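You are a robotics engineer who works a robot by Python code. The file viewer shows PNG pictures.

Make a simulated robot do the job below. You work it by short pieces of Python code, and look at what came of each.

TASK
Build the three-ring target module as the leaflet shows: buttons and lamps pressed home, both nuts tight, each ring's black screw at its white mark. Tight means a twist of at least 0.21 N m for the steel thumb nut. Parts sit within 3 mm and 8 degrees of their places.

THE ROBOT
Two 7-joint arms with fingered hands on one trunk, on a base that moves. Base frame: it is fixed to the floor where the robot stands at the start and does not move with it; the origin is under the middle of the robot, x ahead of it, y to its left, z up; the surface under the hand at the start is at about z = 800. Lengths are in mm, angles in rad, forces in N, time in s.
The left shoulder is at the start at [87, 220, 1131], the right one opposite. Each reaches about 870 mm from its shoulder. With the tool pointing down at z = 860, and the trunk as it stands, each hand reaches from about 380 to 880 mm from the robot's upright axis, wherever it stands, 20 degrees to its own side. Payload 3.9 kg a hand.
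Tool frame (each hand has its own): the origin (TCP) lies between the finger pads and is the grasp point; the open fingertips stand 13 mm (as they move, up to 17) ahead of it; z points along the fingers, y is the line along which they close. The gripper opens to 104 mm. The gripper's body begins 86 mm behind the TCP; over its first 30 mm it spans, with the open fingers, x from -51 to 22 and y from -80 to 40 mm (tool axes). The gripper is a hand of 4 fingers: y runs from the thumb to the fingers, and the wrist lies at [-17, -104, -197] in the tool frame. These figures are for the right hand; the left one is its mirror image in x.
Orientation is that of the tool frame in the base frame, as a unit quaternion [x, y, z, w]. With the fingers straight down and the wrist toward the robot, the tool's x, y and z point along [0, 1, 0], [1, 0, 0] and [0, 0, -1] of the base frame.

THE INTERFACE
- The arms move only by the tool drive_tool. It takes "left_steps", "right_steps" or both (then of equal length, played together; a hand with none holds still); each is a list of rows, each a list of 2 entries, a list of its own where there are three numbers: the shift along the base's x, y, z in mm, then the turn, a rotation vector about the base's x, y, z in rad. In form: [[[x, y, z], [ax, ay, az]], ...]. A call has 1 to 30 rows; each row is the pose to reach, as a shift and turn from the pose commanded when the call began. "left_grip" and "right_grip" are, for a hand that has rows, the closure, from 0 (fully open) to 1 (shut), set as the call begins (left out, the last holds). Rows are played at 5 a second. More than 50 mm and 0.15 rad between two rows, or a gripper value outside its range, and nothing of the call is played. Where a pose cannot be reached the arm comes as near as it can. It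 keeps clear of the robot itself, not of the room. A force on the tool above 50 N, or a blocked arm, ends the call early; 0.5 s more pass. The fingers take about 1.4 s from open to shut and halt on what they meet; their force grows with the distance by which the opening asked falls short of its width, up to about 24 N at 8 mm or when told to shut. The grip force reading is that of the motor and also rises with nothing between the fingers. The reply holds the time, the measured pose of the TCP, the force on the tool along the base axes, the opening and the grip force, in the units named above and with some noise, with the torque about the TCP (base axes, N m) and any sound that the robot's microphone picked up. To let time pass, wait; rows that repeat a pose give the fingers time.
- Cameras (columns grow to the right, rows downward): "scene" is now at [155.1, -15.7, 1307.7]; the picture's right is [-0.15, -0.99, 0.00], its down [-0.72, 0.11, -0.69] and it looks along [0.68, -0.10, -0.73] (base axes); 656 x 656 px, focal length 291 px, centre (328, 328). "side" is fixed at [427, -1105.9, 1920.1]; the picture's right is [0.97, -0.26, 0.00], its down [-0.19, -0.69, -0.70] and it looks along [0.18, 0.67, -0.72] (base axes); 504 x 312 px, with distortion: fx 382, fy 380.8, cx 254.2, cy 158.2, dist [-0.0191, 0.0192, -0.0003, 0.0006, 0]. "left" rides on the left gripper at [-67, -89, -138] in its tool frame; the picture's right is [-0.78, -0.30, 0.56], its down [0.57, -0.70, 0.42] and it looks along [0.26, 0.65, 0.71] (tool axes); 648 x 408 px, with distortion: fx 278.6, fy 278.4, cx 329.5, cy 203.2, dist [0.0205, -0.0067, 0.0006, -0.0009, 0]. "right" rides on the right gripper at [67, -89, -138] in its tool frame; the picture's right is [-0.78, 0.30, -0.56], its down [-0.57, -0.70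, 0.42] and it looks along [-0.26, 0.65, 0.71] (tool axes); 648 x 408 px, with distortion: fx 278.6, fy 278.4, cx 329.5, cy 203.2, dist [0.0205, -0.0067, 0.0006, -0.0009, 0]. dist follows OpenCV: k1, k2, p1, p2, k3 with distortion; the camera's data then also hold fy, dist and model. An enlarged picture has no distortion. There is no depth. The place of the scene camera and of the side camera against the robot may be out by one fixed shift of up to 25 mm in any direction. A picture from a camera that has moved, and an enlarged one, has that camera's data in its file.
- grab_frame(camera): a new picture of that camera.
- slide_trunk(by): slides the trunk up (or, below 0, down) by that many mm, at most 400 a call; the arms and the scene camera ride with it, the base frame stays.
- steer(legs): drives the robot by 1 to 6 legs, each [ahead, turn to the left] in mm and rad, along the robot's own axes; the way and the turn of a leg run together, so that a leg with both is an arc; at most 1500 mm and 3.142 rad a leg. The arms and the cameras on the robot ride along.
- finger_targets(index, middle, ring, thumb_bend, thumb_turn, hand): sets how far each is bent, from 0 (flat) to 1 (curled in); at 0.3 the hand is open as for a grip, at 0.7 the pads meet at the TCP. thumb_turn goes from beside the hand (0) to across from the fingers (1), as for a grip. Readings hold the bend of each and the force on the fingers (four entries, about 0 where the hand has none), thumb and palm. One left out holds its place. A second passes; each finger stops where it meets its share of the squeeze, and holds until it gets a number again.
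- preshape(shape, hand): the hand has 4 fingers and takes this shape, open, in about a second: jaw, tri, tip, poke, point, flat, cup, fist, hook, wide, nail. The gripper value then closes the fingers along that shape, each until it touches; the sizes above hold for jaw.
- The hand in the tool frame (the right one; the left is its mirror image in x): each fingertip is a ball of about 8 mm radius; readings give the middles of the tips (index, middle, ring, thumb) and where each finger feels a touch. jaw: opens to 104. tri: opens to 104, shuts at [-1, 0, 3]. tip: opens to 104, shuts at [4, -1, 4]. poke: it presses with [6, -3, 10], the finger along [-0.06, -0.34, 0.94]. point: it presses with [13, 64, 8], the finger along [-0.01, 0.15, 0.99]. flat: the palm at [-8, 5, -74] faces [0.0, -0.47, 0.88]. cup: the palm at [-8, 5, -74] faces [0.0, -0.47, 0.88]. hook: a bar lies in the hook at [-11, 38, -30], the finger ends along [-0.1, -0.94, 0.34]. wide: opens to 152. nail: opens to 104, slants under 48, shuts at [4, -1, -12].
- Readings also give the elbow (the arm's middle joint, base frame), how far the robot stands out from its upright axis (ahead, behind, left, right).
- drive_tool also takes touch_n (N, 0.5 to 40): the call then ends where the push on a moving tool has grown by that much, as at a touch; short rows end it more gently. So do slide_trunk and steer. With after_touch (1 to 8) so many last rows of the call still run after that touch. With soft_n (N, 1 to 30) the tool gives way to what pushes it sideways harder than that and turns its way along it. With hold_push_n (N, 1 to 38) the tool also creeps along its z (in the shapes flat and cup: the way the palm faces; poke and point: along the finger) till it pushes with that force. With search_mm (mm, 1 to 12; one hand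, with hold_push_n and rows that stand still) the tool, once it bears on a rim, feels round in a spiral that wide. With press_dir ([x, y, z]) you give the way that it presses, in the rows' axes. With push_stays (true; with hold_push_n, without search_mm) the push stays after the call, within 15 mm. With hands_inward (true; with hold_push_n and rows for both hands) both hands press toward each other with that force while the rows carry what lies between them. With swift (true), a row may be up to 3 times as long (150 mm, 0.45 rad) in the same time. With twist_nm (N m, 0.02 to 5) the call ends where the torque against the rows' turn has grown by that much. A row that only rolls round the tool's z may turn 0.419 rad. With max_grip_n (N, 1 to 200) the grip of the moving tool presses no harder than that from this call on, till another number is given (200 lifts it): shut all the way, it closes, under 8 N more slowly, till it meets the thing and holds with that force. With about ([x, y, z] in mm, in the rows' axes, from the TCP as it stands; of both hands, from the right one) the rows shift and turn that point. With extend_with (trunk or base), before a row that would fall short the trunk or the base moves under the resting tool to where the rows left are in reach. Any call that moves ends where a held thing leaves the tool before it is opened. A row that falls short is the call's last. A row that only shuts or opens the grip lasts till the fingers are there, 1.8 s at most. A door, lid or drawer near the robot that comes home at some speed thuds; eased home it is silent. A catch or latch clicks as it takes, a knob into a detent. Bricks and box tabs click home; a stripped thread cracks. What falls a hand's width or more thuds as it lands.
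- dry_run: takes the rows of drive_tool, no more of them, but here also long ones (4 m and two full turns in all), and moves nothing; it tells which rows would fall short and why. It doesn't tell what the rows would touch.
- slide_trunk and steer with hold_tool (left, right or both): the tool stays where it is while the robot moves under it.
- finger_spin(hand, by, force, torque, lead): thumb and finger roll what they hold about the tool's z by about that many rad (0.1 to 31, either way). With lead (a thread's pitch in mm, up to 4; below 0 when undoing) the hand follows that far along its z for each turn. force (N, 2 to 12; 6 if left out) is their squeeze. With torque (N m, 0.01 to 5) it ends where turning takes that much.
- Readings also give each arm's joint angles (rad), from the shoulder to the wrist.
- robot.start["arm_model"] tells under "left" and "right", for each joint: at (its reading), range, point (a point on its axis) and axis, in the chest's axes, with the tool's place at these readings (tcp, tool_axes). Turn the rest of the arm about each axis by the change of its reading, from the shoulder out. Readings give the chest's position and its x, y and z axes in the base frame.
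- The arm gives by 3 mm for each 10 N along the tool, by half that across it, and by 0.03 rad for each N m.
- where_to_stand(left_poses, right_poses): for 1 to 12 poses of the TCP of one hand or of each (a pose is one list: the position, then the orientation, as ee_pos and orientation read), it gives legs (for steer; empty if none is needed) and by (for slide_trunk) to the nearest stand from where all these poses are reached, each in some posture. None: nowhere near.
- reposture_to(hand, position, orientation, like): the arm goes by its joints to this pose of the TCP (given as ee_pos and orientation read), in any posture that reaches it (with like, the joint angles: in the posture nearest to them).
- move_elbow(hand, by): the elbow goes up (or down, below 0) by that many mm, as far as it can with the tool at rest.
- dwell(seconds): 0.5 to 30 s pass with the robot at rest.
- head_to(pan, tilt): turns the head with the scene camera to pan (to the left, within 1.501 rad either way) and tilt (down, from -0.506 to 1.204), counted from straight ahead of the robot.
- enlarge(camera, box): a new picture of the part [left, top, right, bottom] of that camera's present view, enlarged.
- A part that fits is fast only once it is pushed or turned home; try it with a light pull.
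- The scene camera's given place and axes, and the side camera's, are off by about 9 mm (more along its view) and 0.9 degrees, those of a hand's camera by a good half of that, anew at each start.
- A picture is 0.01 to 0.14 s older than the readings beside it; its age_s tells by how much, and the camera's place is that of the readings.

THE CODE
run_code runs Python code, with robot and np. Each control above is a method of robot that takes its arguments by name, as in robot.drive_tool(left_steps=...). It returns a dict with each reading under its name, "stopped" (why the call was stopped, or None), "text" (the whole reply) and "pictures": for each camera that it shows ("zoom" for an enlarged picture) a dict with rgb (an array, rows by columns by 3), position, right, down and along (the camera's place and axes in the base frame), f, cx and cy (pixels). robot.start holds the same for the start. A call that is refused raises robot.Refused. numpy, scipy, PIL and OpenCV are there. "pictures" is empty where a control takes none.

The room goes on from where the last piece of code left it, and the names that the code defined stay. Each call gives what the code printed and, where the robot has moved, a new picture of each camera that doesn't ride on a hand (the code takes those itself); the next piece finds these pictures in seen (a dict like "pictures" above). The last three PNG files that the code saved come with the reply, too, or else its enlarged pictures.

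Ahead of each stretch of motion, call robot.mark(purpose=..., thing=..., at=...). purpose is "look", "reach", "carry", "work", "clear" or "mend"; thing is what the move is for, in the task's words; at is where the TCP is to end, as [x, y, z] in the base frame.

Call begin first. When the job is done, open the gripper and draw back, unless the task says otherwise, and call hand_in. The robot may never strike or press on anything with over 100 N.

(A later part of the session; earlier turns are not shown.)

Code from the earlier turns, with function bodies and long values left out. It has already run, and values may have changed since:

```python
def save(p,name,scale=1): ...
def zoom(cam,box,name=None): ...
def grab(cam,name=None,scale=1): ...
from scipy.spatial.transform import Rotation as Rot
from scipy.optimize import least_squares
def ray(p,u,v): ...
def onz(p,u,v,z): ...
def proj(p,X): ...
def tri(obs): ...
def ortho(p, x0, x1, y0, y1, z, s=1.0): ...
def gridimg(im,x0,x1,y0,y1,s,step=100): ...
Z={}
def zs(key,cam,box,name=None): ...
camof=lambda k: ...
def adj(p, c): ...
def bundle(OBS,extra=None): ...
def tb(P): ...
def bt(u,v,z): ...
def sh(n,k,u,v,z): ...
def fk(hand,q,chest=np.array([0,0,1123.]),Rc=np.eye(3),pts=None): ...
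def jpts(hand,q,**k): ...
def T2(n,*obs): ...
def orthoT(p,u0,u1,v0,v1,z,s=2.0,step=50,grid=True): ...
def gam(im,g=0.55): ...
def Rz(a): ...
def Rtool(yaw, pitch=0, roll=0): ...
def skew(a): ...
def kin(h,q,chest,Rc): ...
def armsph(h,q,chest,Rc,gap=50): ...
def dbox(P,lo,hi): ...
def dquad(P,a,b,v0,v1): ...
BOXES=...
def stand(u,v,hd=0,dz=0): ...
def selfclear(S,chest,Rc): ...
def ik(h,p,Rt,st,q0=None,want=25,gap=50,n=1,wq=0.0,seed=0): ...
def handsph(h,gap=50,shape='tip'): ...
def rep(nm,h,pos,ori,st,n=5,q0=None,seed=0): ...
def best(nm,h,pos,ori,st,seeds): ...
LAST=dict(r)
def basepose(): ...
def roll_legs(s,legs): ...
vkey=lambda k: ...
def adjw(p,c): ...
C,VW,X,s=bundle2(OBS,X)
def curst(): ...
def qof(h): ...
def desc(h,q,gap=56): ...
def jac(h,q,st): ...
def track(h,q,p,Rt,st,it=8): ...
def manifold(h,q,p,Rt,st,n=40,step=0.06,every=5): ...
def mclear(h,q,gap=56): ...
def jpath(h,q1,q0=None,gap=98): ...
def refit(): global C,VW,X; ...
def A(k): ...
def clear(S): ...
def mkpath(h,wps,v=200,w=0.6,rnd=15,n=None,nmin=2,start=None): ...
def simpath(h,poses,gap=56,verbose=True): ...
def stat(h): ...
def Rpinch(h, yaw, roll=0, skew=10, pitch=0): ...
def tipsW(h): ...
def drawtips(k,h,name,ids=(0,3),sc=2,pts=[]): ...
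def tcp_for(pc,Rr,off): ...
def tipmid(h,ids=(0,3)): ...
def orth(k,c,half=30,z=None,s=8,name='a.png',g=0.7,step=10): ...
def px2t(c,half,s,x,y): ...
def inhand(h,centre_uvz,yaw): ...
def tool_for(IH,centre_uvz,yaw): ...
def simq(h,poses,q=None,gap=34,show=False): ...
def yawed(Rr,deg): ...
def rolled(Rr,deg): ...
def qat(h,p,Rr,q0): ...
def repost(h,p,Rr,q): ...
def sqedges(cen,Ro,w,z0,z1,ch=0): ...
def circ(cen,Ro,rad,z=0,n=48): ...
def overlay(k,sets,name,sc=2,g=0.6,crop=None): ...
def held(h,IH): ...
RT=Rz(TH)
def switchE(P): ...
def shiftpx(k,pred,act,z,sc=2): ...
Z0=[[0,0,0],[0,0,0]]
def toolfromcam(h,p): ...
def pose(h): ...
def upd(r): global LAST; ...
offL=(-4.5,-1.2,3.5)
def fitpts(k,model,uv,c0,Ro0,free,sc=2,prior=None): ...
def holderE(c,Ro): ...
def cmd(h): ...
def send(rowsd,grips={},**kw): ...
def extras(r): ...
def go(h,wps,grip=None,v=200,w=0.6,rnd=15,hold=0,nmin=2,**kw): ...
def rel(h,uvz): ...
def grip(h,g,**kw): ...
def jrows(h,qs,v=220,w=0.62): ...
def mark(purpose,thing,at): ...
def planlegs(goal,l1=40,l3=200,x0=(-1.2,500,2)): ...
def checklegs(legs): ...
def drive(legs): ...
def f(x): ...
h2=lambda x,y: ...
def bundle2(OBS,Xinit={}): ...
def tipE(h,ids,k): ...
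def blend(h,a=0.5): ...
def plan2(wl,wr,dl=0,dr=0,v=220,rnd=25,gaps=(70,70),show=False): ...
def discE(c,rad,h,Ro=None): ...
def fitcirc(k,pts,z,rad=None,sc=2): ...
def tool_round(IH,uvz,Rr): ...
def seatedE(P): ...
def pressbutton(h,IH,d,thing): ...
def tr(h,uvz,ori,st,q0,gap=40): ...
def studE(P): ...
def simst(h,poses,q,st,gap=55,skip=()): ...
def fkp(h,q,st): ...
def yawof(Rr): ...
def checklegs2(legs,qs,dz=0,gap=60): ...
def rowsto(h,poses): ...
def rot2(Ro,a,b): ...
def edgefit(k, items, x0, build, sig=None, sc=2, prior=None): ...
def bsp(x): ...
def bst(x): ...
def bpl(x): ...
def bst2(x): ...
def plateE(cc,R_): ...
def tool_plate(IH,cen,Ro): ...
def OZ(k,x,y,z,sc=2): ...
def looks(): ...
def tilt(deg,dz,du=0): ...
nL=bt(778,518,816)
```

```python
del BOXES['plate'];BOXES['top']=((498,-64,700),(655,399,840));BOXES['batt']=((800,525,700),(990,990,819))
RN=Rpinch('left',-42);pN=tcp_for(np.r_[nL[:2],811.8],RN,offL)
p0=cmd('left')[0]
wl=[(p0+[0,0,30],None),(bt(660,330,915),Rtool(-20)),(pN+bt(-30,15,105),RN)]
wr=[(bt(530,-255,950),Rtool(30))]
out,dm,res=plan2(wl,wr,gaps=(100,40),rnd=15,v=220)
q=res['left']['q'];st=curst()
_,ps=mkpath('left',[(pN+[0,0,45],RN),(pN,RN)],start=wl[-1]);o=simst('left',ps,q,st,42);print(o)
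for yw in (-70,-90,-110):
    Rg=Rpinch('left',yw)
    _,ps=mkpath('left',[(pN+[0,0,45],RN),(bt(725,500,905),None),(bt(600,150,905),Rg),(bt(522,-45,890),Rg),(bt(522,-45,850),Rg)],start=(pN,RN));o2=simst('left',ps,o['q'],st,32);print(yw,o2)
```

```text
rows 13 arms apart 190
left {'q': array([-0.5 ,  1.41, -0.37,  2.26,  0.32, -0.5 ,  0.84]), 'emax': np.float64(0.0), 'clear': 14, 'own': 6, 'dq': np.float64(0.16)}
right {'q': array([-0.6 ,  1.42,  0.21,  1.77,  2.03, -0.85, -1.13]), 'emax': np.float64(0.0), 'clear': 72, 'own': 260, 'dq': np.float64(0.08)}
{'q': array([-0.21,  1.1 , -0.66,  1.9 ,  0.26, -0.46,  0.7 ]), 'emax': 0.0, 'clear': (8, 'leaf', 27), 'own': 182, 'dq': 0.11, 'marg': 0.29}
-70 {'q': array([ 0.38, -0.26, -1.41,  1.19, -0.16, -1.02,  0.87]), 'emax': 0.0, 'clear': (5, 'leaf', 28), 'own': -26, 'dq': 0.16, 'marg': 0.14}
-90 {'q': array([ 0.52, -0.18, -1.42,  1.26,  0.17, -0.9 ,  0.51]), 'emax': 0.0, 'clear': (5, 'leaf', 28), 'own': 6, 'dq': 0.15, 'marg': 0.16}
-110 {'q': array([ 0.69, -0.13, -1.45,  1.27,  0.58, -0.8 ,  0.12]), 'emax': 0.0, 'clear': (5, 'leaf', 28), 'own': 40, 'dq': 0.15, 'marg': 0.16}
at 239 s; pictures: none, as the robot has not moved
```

```python
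mark('reach','left thumb nut',pN)
r=send(out)
r=upd(robot.preshape(shape='tip',hand='left'))
r=go('left',[(pN+bt(-8,8,70),RN),(pN+bt(-2,2,38),RN)],grip=0.58,v=70,touch_n=None) if False else None
rows,ps=mkpath('left',[(pN+bt(-12,10,78),RN),(pN+bt(-3,3,38),RN)],v=65,rnd=10,start=cmd('left'));print(len(rows))
r=send({'left':rows+[rows[-1]]},{'left':0.58})
zs('l_n1','left',[280,160,480,360]);overlay('l_n1',[discE(nL,15.5,10)+[circ(nL,RT,4.7)],tipE('left',(0,3),'l_n1')],'a.png')
zs('sc_nL','scene',[90,390,230,530],'b.png');print(tb(tipsW('left')),LAST['left_fingertips'])
```

```text
left t 241.4 stopped None tcp [751.54 533.88 920.77] yaw -32.1 F [0.4, 0.1, 0.1] T [-0.05, -0.02, 0.0] gap 61.0 gf 0.1 [0.1, 0.0, 0.1, 0.1, 0.1, 0.1]
  q [-0.49  1.42 -0.38  2.26  0.3  -0.5   0.86] rm leaf 15 167 hand leaf 13 38 own 179 elb [ 444.  815. 1280.]
  off cmd [ 0.14 -2.3   0.47] [-0.05 -0.29 -0.09]
right t 241.4 stopped None tcp [ 528.2  -254.78  949.28] yaw 29.6 F [0.6, -0.1, -0.2] T [0.01, 0.0, 0.02] gap 40.2 gf 0.0 [0.0, 0.0, 0.1, 0.0, 0.0, 0.0]
  q [-0.6   1.41  0.2   1.77  2.02 -0.84 -1.13] ] arm r2 15 203 hand r1 13 88 own 265 elb [ 172. -160. 1297.]
  off cmd [-1.8   0.22 -0.72] [-0.34 -0.   -0.39]
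   stops so far : 1
8
left t 244.4 stopped None tcp [779.63 526.28 853.77] yaw -32.0 F [0.0, -0.8, 0.5] T [0.01, 0.0, 0.02] gap 42.8 gf 0.1 [0.1, 0.0, 0.0, 0.0, 0.1, 0.1]
  q [-0.26  1.2  -0.6   2.02  0.29 -0.49  0.74] rm box 15 107 hand leaf 12 11 own 203 elb [ 459.  792. 1211.]
  off cmd [1.23 2.1  0.47] [ 0.   -0.29 -0.03]
   stops so far : 1
[[798.22 503.93 849.75]
 [782.38 537.23 899.99]
 [789.12 554.1  907.74]
 [754.71 541.65 850.16]] [[-9.1, 27.6, 4.1], [10.9, -3.3, -46.2], [28.8, -6.5, -53.9], [-0.2, -29.3, 3.5]]
at 244 s; pictures: scene, side, a.png, b.png
```

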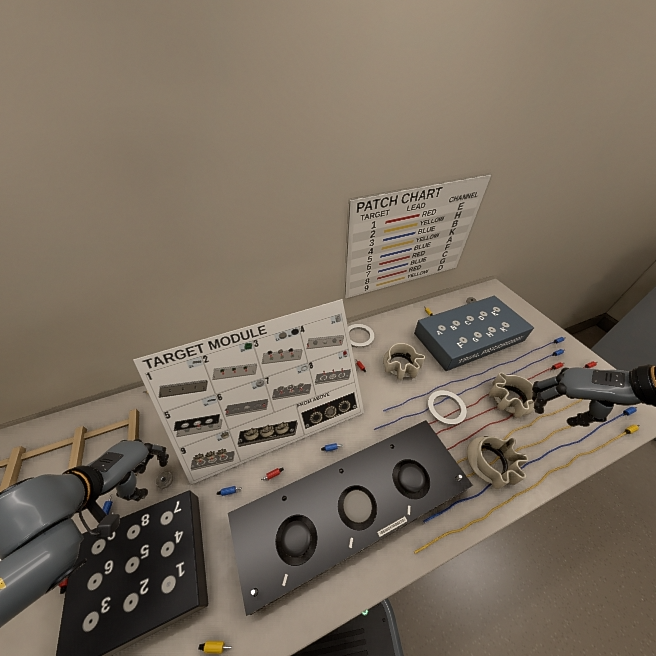

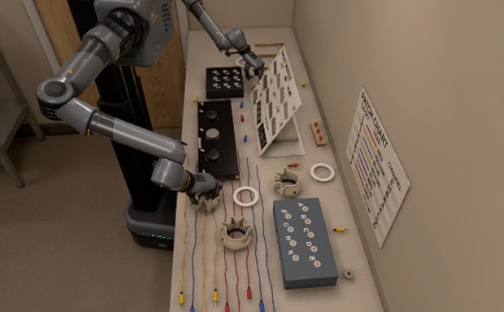

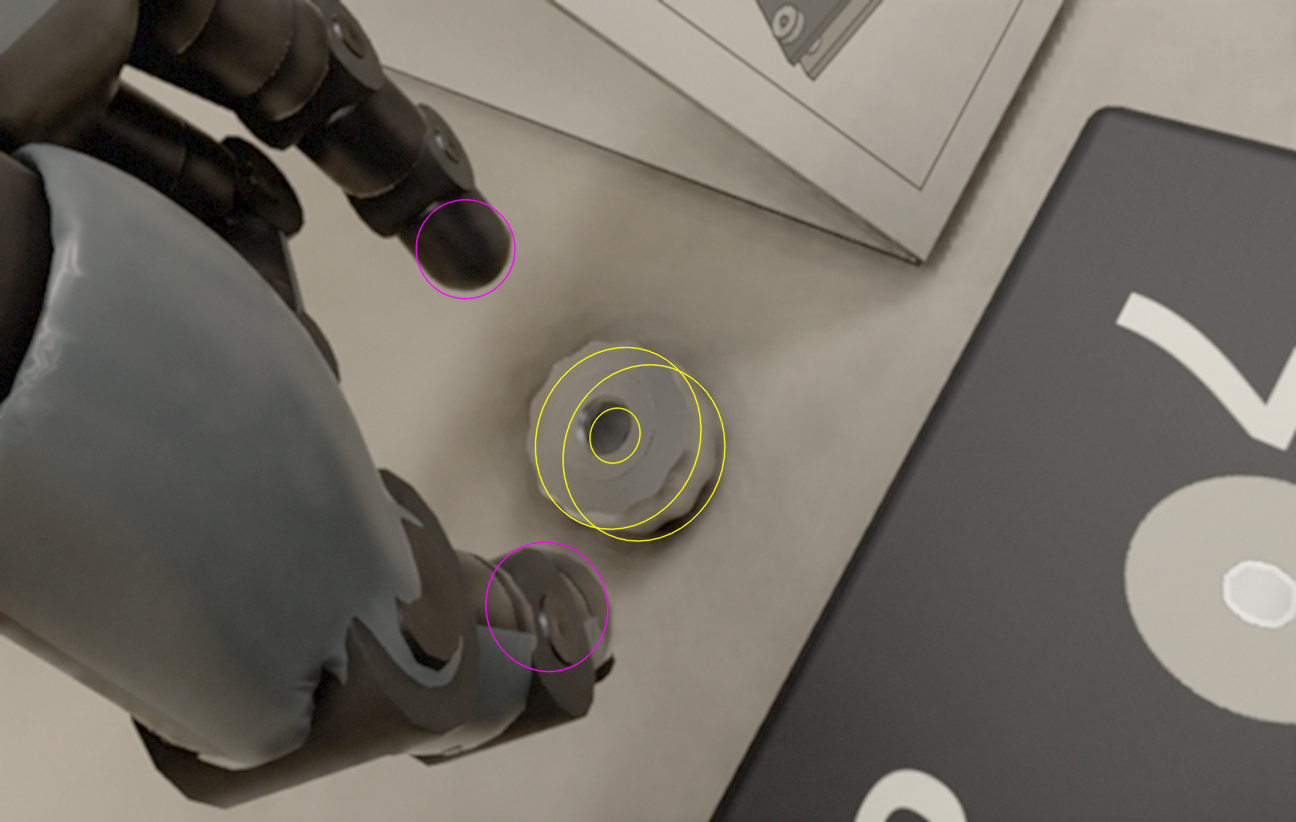

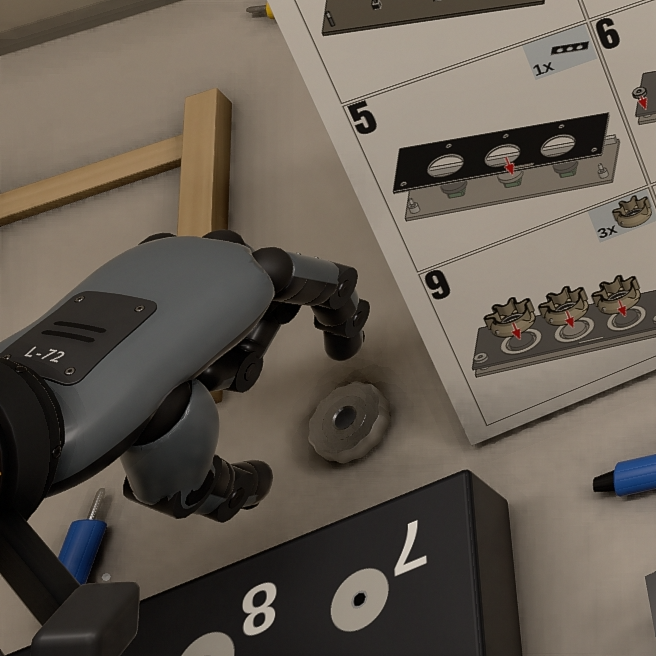

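```python
nL=bt(*OZ('l_n1',605,426,816));print(tb(nL))
nL=0.7*nL+0.3*bt(778.3,517.8,816)
pN=tcp_for(np.r_[nL[:2],811.3],RN,offL);blend('left',0.5)
r=go('left',[(pN+[0,0,22],RN),(pN,RN)],v=25,rnd=3,touch_n=3)
zs('l_n1','left',[290,170,430,310]);overlay('l_n1',[discE(nL,15.5,10)+[circ(nL,RT,4.7)],tipE('left',(0,3),'l_n1')],'a.png');print(tb(tipsW('left')),tb(tipmid('left')))
zs('sc_nL','scene',[130,440,210,520],'b.png')
```

```text
[780.38 517.49 816.  ]
left t 246.8 stopped None tcp [783.4  519.11 815.49] yaw -32.1 F [-1.3, 0.1, -0.6] T [-0.01, 0.0, -0.02] gap 42.8 gf 0.1 [0.1, 0.0, 0.0, 0.1, 0.0, 0.0]
  q [-0.2   1.09 -0.66  1.89  0.26 -0.46  0.7 ] rm box 15 69 hand leaf 11 9 own 213 elb [ 460.  775. 1179.]
  off cmd [ 0.25 -1.65  0.69] [-0.03 -0.35 -0.07]
   stops so far : 1
[[802.92 496.17 810.81]
 [786.11 530.08 861.72]
 [792.85 546.95 869.47]
 [758.49 534.5  811.85]] [780.71 515.33 811.33]
at 247 s; pictures: scene, side, a.png, b.png
```

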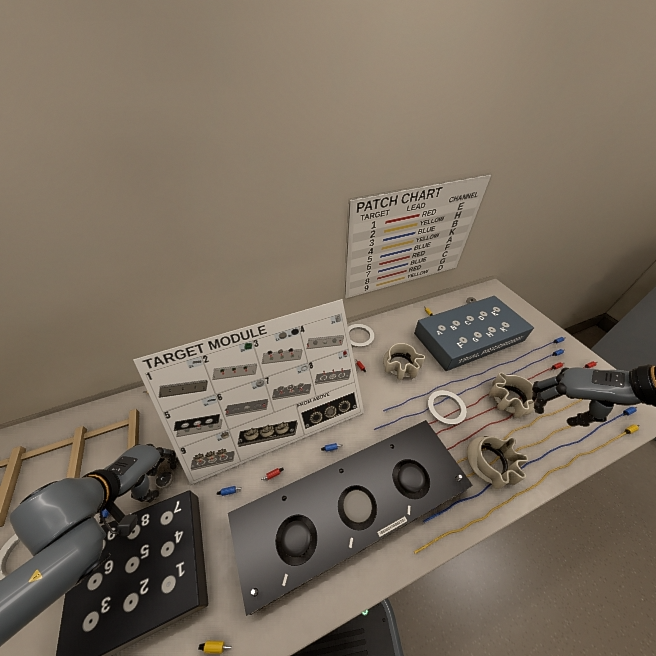

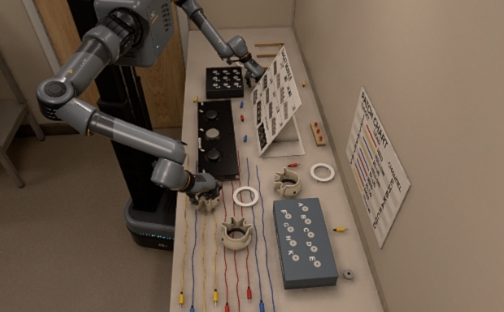

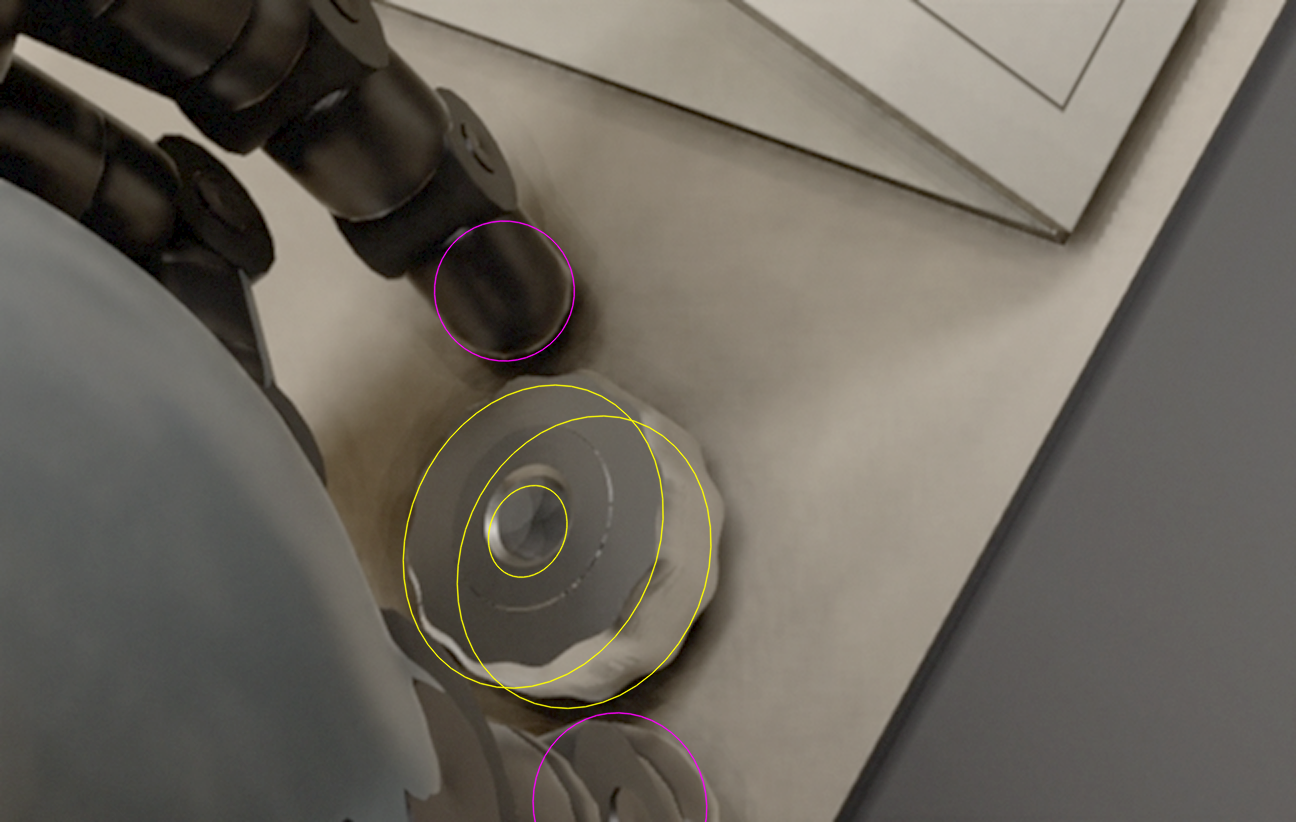

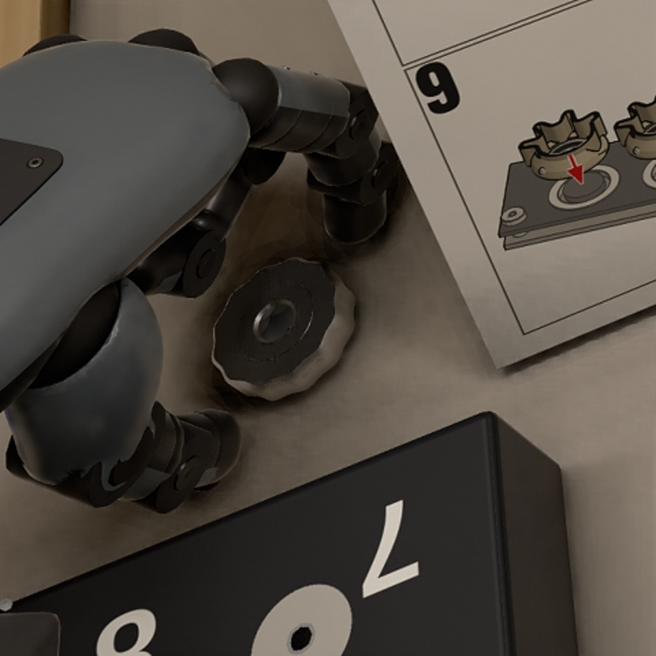

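```python
print(OZ('l_n1',526,514,816))
r=grip('left',1,max_grip_n=12)
zs('l_n2','left',[290,170,430,310]);overlay('l_n2',[discE(nL,15.5,10)+[circ(nL,RT,4.7)],tipE('left',(0,3),'l_n2')],'a.png');print(tb(tipsW('left')),tb(tipmid('left')),LAST['left_fingertips'])
```

```text
[780.82 516.22 816.  ]
left t 248.3 stopped None tcp [783.22 519.41 815.26] yaw -32.1 F [-0.2, -0.9, -0.2] T [0.02, -0.01, 0.03] gap 25.8 gf 11.8 [10.9, 0.1, 0.0, 0.1, 10.9, 0.0]
  q [-0.2   1.09 -0.66  1.89  0.25 -0.46  0.7 ] rm box 15 69 hand box 9 10 own 214 elb [ 460.  775. 1179.]
  off cmd [ 0.07 -1.35  0.46] [ 0.01 -0.34 -0.05]
   left_touch : [[-7.4, 13.6, 4.5], None, None, [-0.8, -16.4, 2.9]]
   stops so far : 1
[[795.44 502.34 811.11]
 [786.79 530.63 866.19]
 [793.25 548.37 874.95]
 [765.04 531.99 811.87]] [780.24 517.17 811.49] [[-8.0, 19.4, 4.2], [11.6, -2.7, -50.9], [30.1, -6.6, -59.6], [1.0, -22.1, 3.3]]
at 248 s; pictures: scene, side, a.png
```

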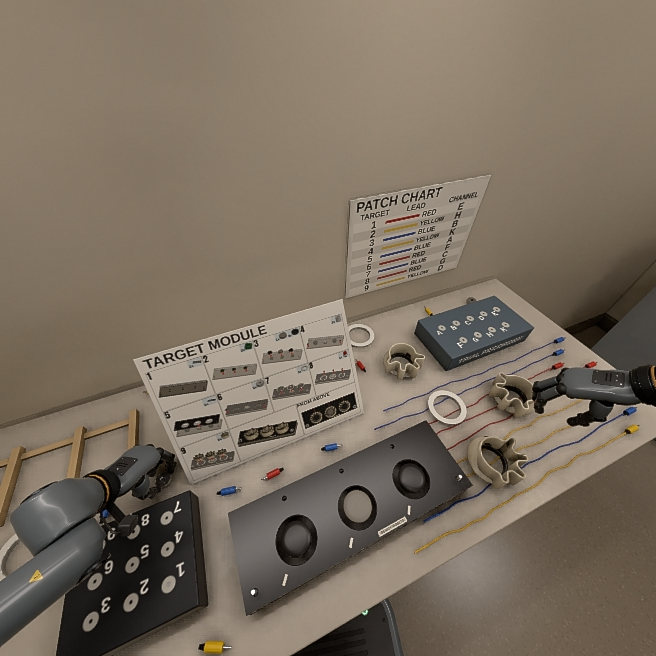

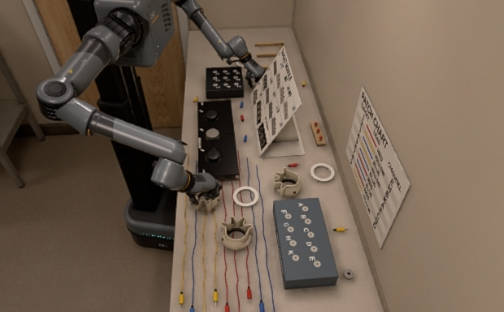

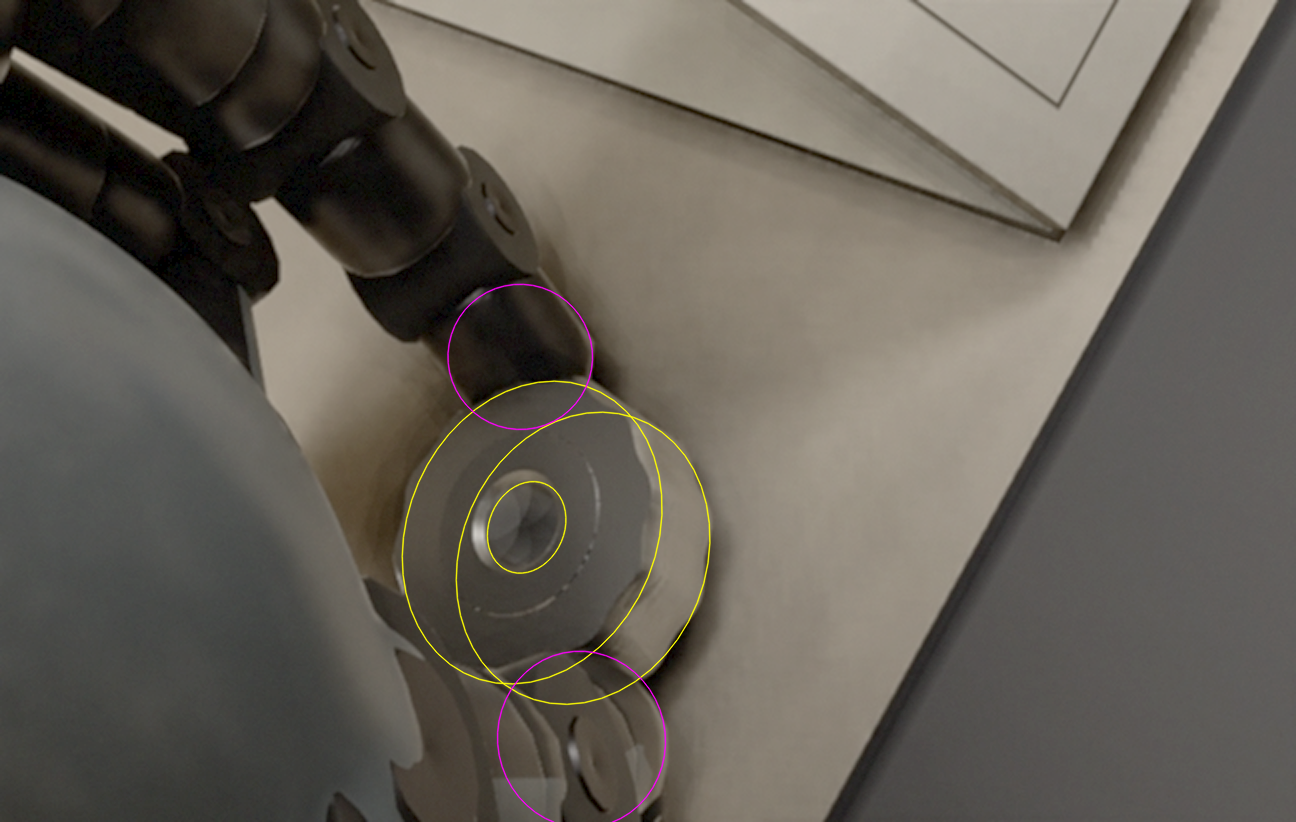

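```python
IHn=inhand('left',OZ('l_n2',516,521,816),0);print(IHn[0])
Rg=Rpinch('left',-105);pH=tool_round(IHn,(522.5,-44.7,884),Rg);p0=cmd('left')[0]
wl=[(p0+bt(-3,4,50),None),(bt(725,505,900),Rpinch('left',-48)),(bt(670,300,915),Rpinch('left',-80)),(pH+bt(30,70,22),Rg),(pH,Rg)]
out,dm,res=plan2(wl,None,gaps=(32,40),rnd=15,v=200)
r=robot.dry_run(left_steps=out['left']);print(r['text'][:100])
if res['left']['emax']<2 and res['left']['clear']>5 and dm>30:
    mark('carry','left thumb nut',pH)
    r=send({'left':out['left']+[out['left'][-1]]})
    def nutE(c,Ro): return [circ(c,Ro,15.5,0),circ(c,Ro,15.5,-12),circ(c,Ro,5.2,0),circ(c,Ro,9,-16)]
    def stud2E(P): return [circ(P,RT,2.8,0),circ(P,RT,4,-1.2),circ(P,RT,4,-17)]
    c,Ro=held('left',IHn);print(tb(c));SR=bt(522.5,-44.7,856)
    zs('l_n3','left',[290,170,430,310]);overlay('l_n3',[nutE(c,Ro),stud2E(SR)],'a.png')
    zs('r_n3','right',[97,43,197,143]);overlay('r_n3',[nutE(c,Ro),stud2E(SR)],'b.png')
    zs('sc_n3','scene',[428,440,498,510]);overlay('sc_n3',[nutE(c,Ro),stud2E(SR)],'c.png')
```

```text
[-2.6  -0.82 -0.75]
rows 21 arms apart 129
left {'q': array([ 0.68, -0.11, -1.41,  1.37,  0.49, -0.9 ,  0.24]), 'emax': np.float64(0.0), 'clear': 8, 'own': 41, 'dq': np.float64(0.14)}
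right {'q': array([-0.6 ,  1.41,  0.2 ,  1.77,  2.02, -0.85, -1.13]), 'emax': np.float64(0.0), 'clear': 92, 'own': 265, 'dq': np.float64(0.01)}
every row is in reach
left fingertips at the last pose, as now bent (base frame): [[500.0, -141.0, 8
left t 252.9 stopped None tcp [523.74 -48.33 884.37] yaw -95.1 F [-0.6, -0.4, -0.7] T [0.0, -0.02, -0.02] gap 25.7 gf 12.5 [11.0, 0.1, 0.0, 0.0, 11.1, 0.0]
  q [ 0.76 -0.1  -1.46  1.38  0.53 -0.87  0.31] rm top 15 154 hand r1 13 26 own 54 elb [ 583.  401. 1118.]
  off cmd [-1.28 -2.59  1.13] [-0.03 -0.03 -0.05]
   left_mean force : [-0.49, -0.58, -0.73]
   left_touch : [[-5.9, 14.4, 4.1], None, None, [-3.1, -16.4, 2.9]]
   right_mean force : [0.29, -0.14, -0.74]
   stops so far : 1
[521.22 -47.29 885.13]
at 253 s; pictures: scene, side, a.png, b.png, c.png
```

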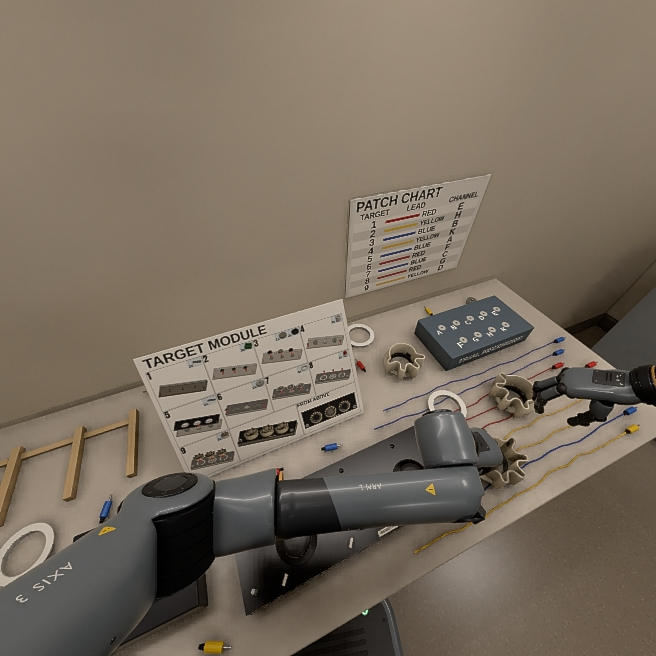

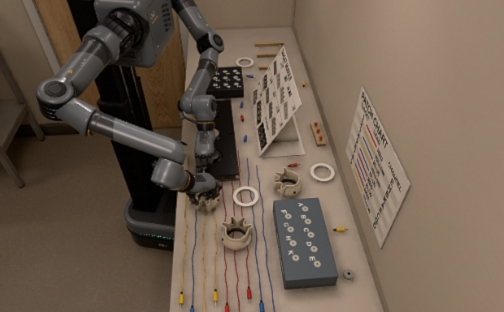

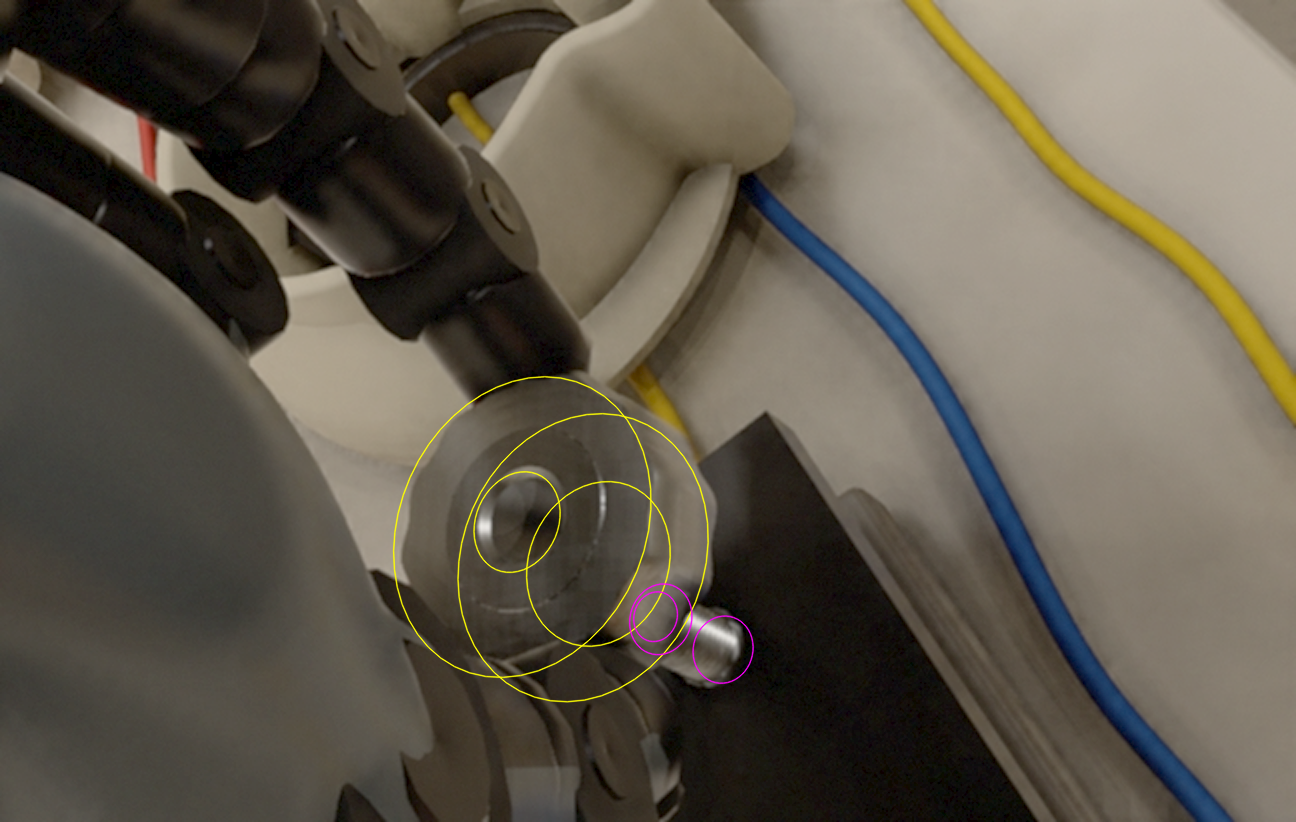

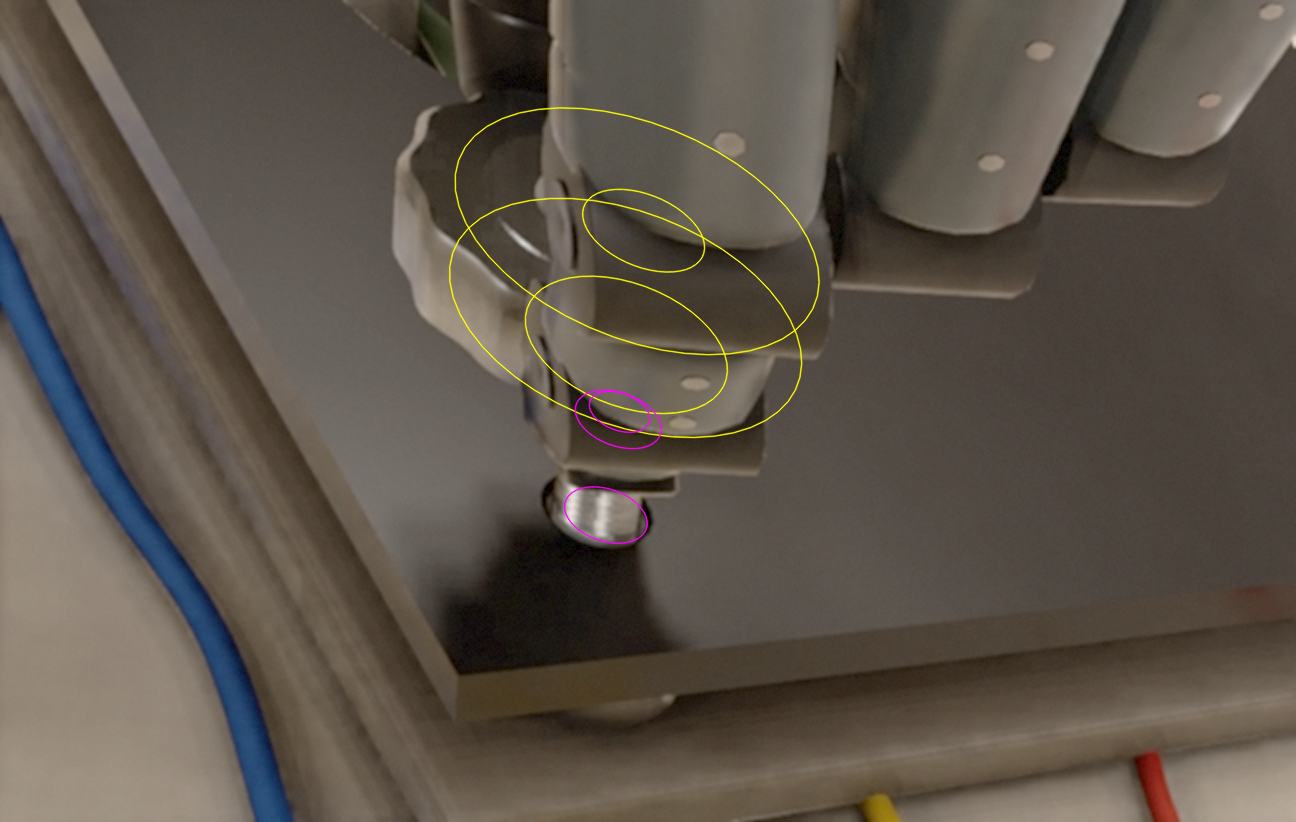

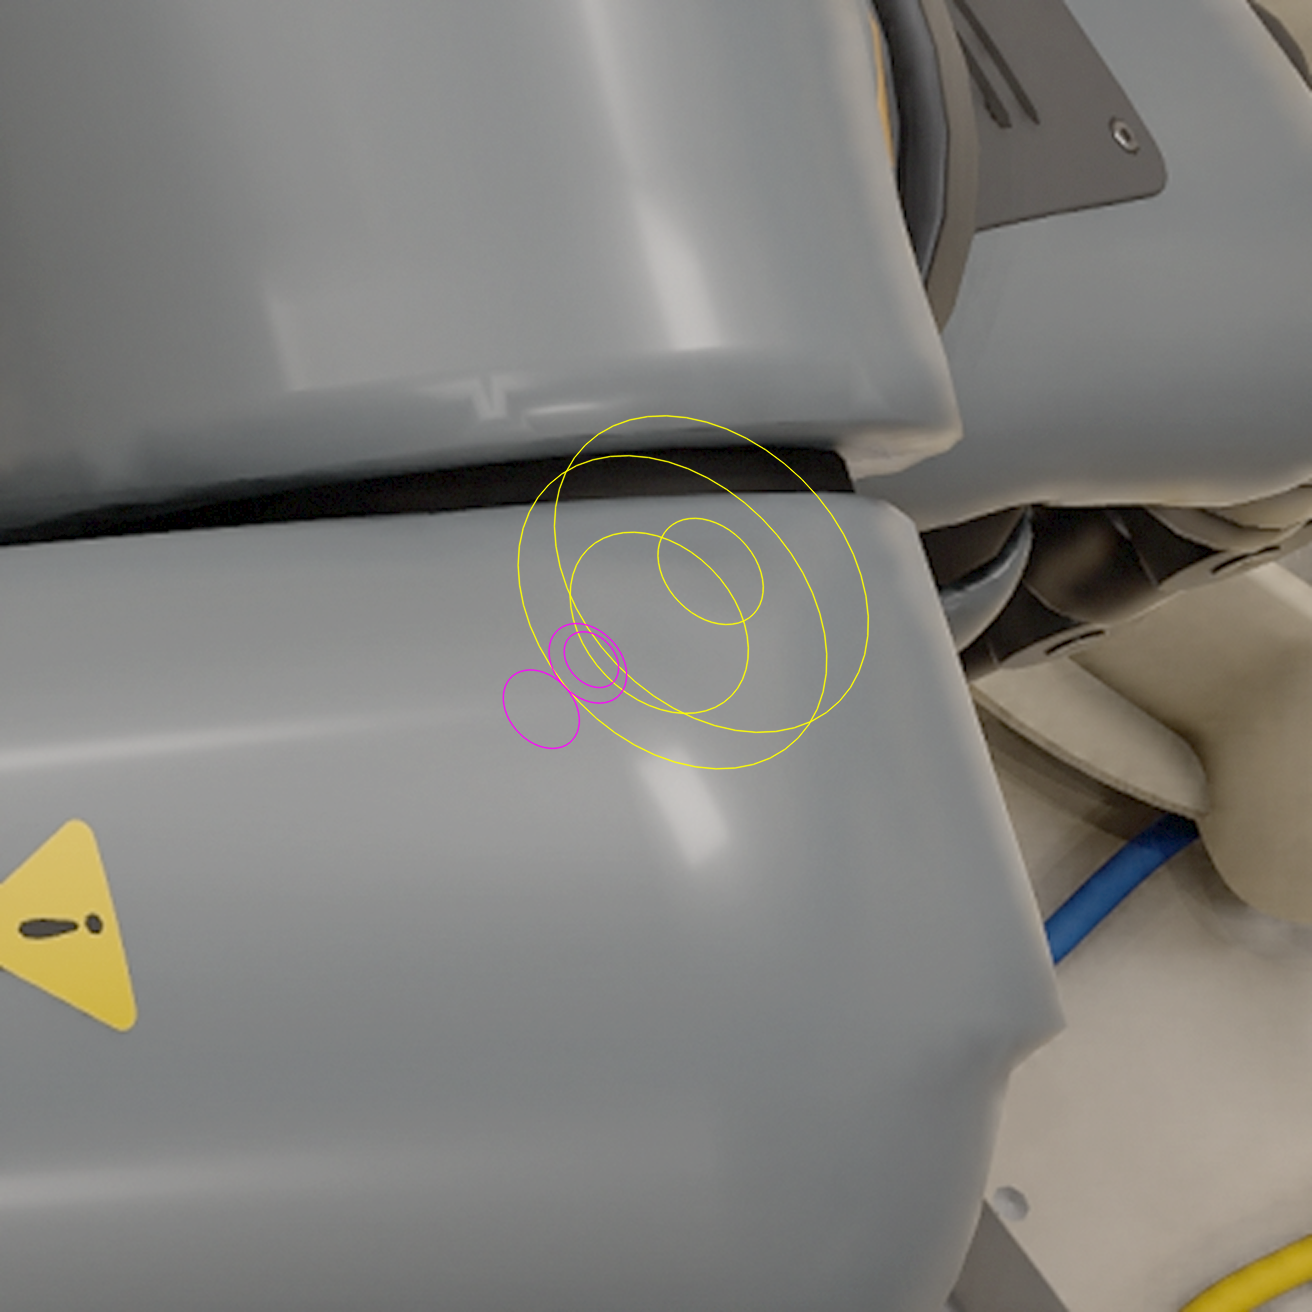

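```python
def edgeres(k,items,E,sc=2):
    q=A(k);r=[]
    for nm,pts in items:
        uv=(proj(q,np.atleast_2d(E[nm]))+0.5)*sc-0.5
        for P in np.array(pts,float):
            if len(uv)==1: r+=list(uv[0]-P);continue
            a=uv[:-1];d=uv[1:]-a;t=np.clip(((P-a)*d).sum(1)/(d*d).sum(1),0,1);e=P-(a+t[:,None]*d);i=np.argmin((e*e).sum(1))
            r.append(np.sign(d[i,0]*e[i,1]-d[i,1]*e[i,0])*np.linalg.norm(e[i]))
    return r
def En(s,x):
    S=bt(s[0],s[1],839);N=S+bt(x[0],x[1],x[2]);R_=Rot.from_rotvec(bt(*np.radians([x[3],x[4],0]))).as_matrix()@RT
    return dict(ph=circ(S,RT,5.3,0,64),h=circ(N,R_,5.3,0,64),i=circ(N,R_,9.3,0,64),o=circ(N,R_,15,0,64),ob=circ(N,R_,15.6,-11,64))
iL=[('h',[(477,527),(527,466),(562,505),(512,568)]),('i',[(604,500),(595,560),(560,600),(510,612),(470,600)]),('ph',[(747,645),(712,688),(712,607),(737,675)]),('ob',[(716,520),(712,580),(690,450)])]
iR=[('ph',[(543,500),(652,520),(607,547),(560,530),(552,480)]),('o',[(430,110),(412,152),(437,228),(495,280)]),('ob',[(393,245),(418,315),(520,383)]),('i',[(500,220),(545,258)])]
def f(x): return np.r_[edgeres('l_n3',iL,En(x[5:7],x)),edgeres('r_n3',iR,En(x[7:9],x)),x[3:5]/2]
s=least_squares(f,[-3,-2,46,0,0,523,-45,522,-45]);print(s.x,np.sqrt(np.mean(s.fun**2)));x=s.x
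overlay('l_n3',[list(En(x[5:7],x).values())],'a.png');overlay('r_n3',[list(En(x[7:9],x).values())],'b.png')
```

```text
[ -4.11  -0.67  46.15  -0.08   1.8  524.41 -46.01 521.83 -44.16] 2.852622965294014
at 253 s; pictures: a.png, b.png
```

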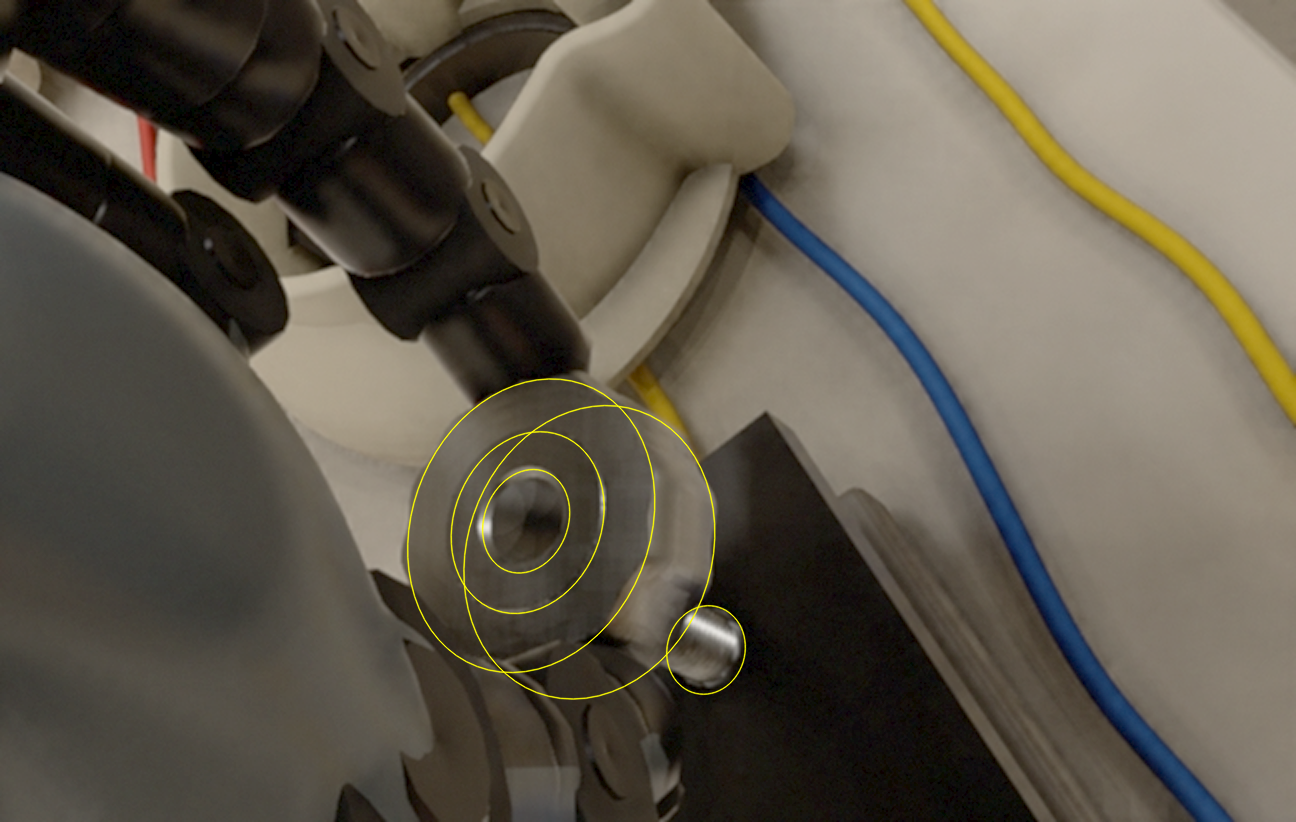

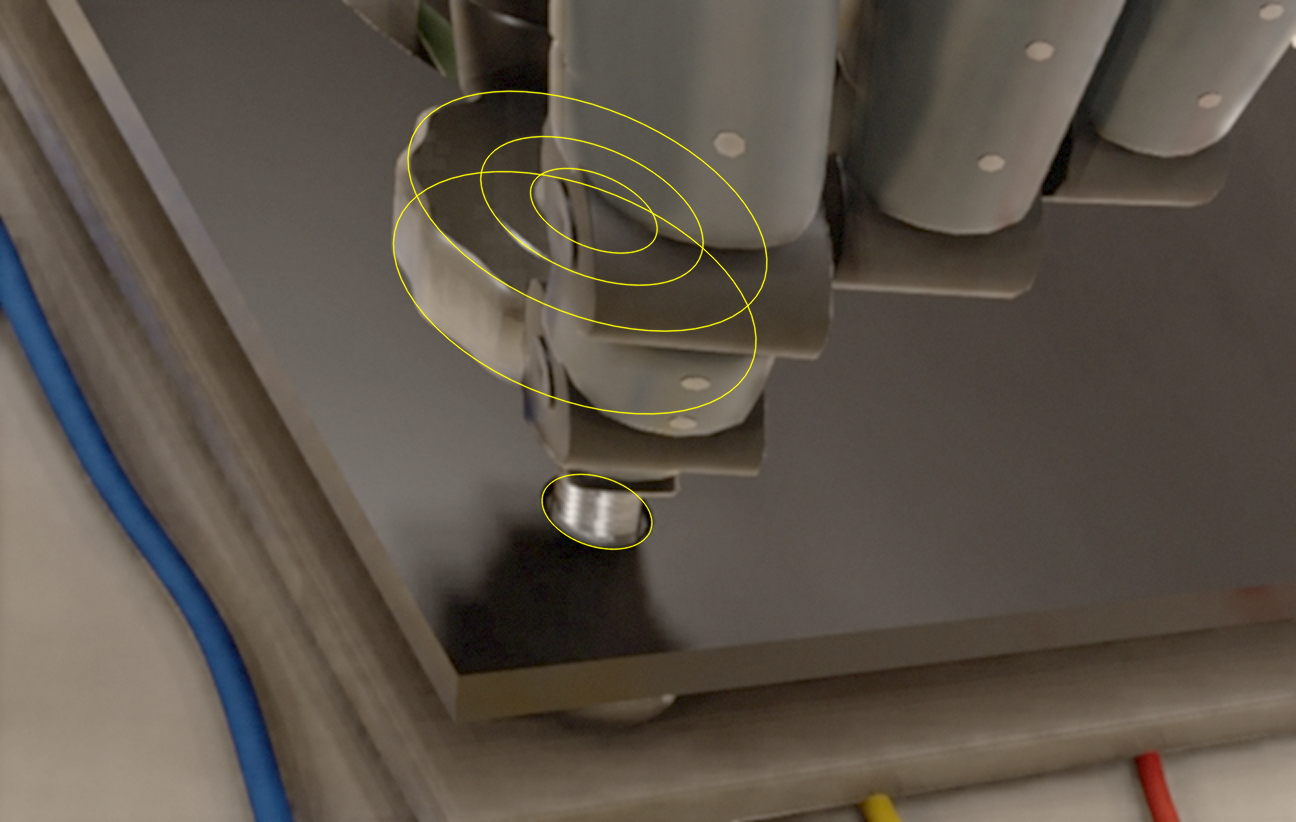

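```python
p,Rr=pose('left');Nn=bt(x[5]+x[0],x[6]+x[1],839+x[2]);IHn=(Rr.T@(Nn-p),IHn[1]);print(IHn[0])
blend('left',0.5)
r=go('left',[(rel('left',(4.1,0.7,-3)),None),(rel('left',(4.1,0.7,-9.5)),None)],v=20,rnd=1,hold=1,touch_n=2.5)
c,Ro=held('left',IHn);print(tb(c))
zs('l_n3','left',[290,170,430,310]);overlay('l_n3',[nutE(c,Ro),[circ(bt(x[5],x[6],839),RT,5.3)]],'a.png')
zs('r_n3','right',[97,43,197,143]);overlay('r_n3',[list(En(x[7:9],[0,0,c[2]-839,0,0]).values())],'b.png')
```

```text
[-3.57 -1.34 -0.78]
left t 254.5 stopped None tcp [529.13 -44.28 873.52] yaw -95.0 F [0.3, 0.0, -0.3] T [0.02, -0.02, -0.03] gap 25.7 gf 12.3 [11.0, 0.0, 0.0, 0.1, 11.0, 0.0]
  q [ 0.89 -0.06 -1.58  1.37  0.59 -0.77  0.45] rm top 15 145 hand r1 13 18 own 75 elb [ 608.  396. 1141.]
  off cmd [ 0.65  2.06 -0.79] [0.02 0.06 0.03]
   left_touch : [[-6.9, 14.2, 4.3], None, None, [-1.8, -15.8, 2.5]]
   stops so far : 1
[525.68 -42.64 874.3 ]
at 254 s; pictures: scene, side, a.png, b.png
```

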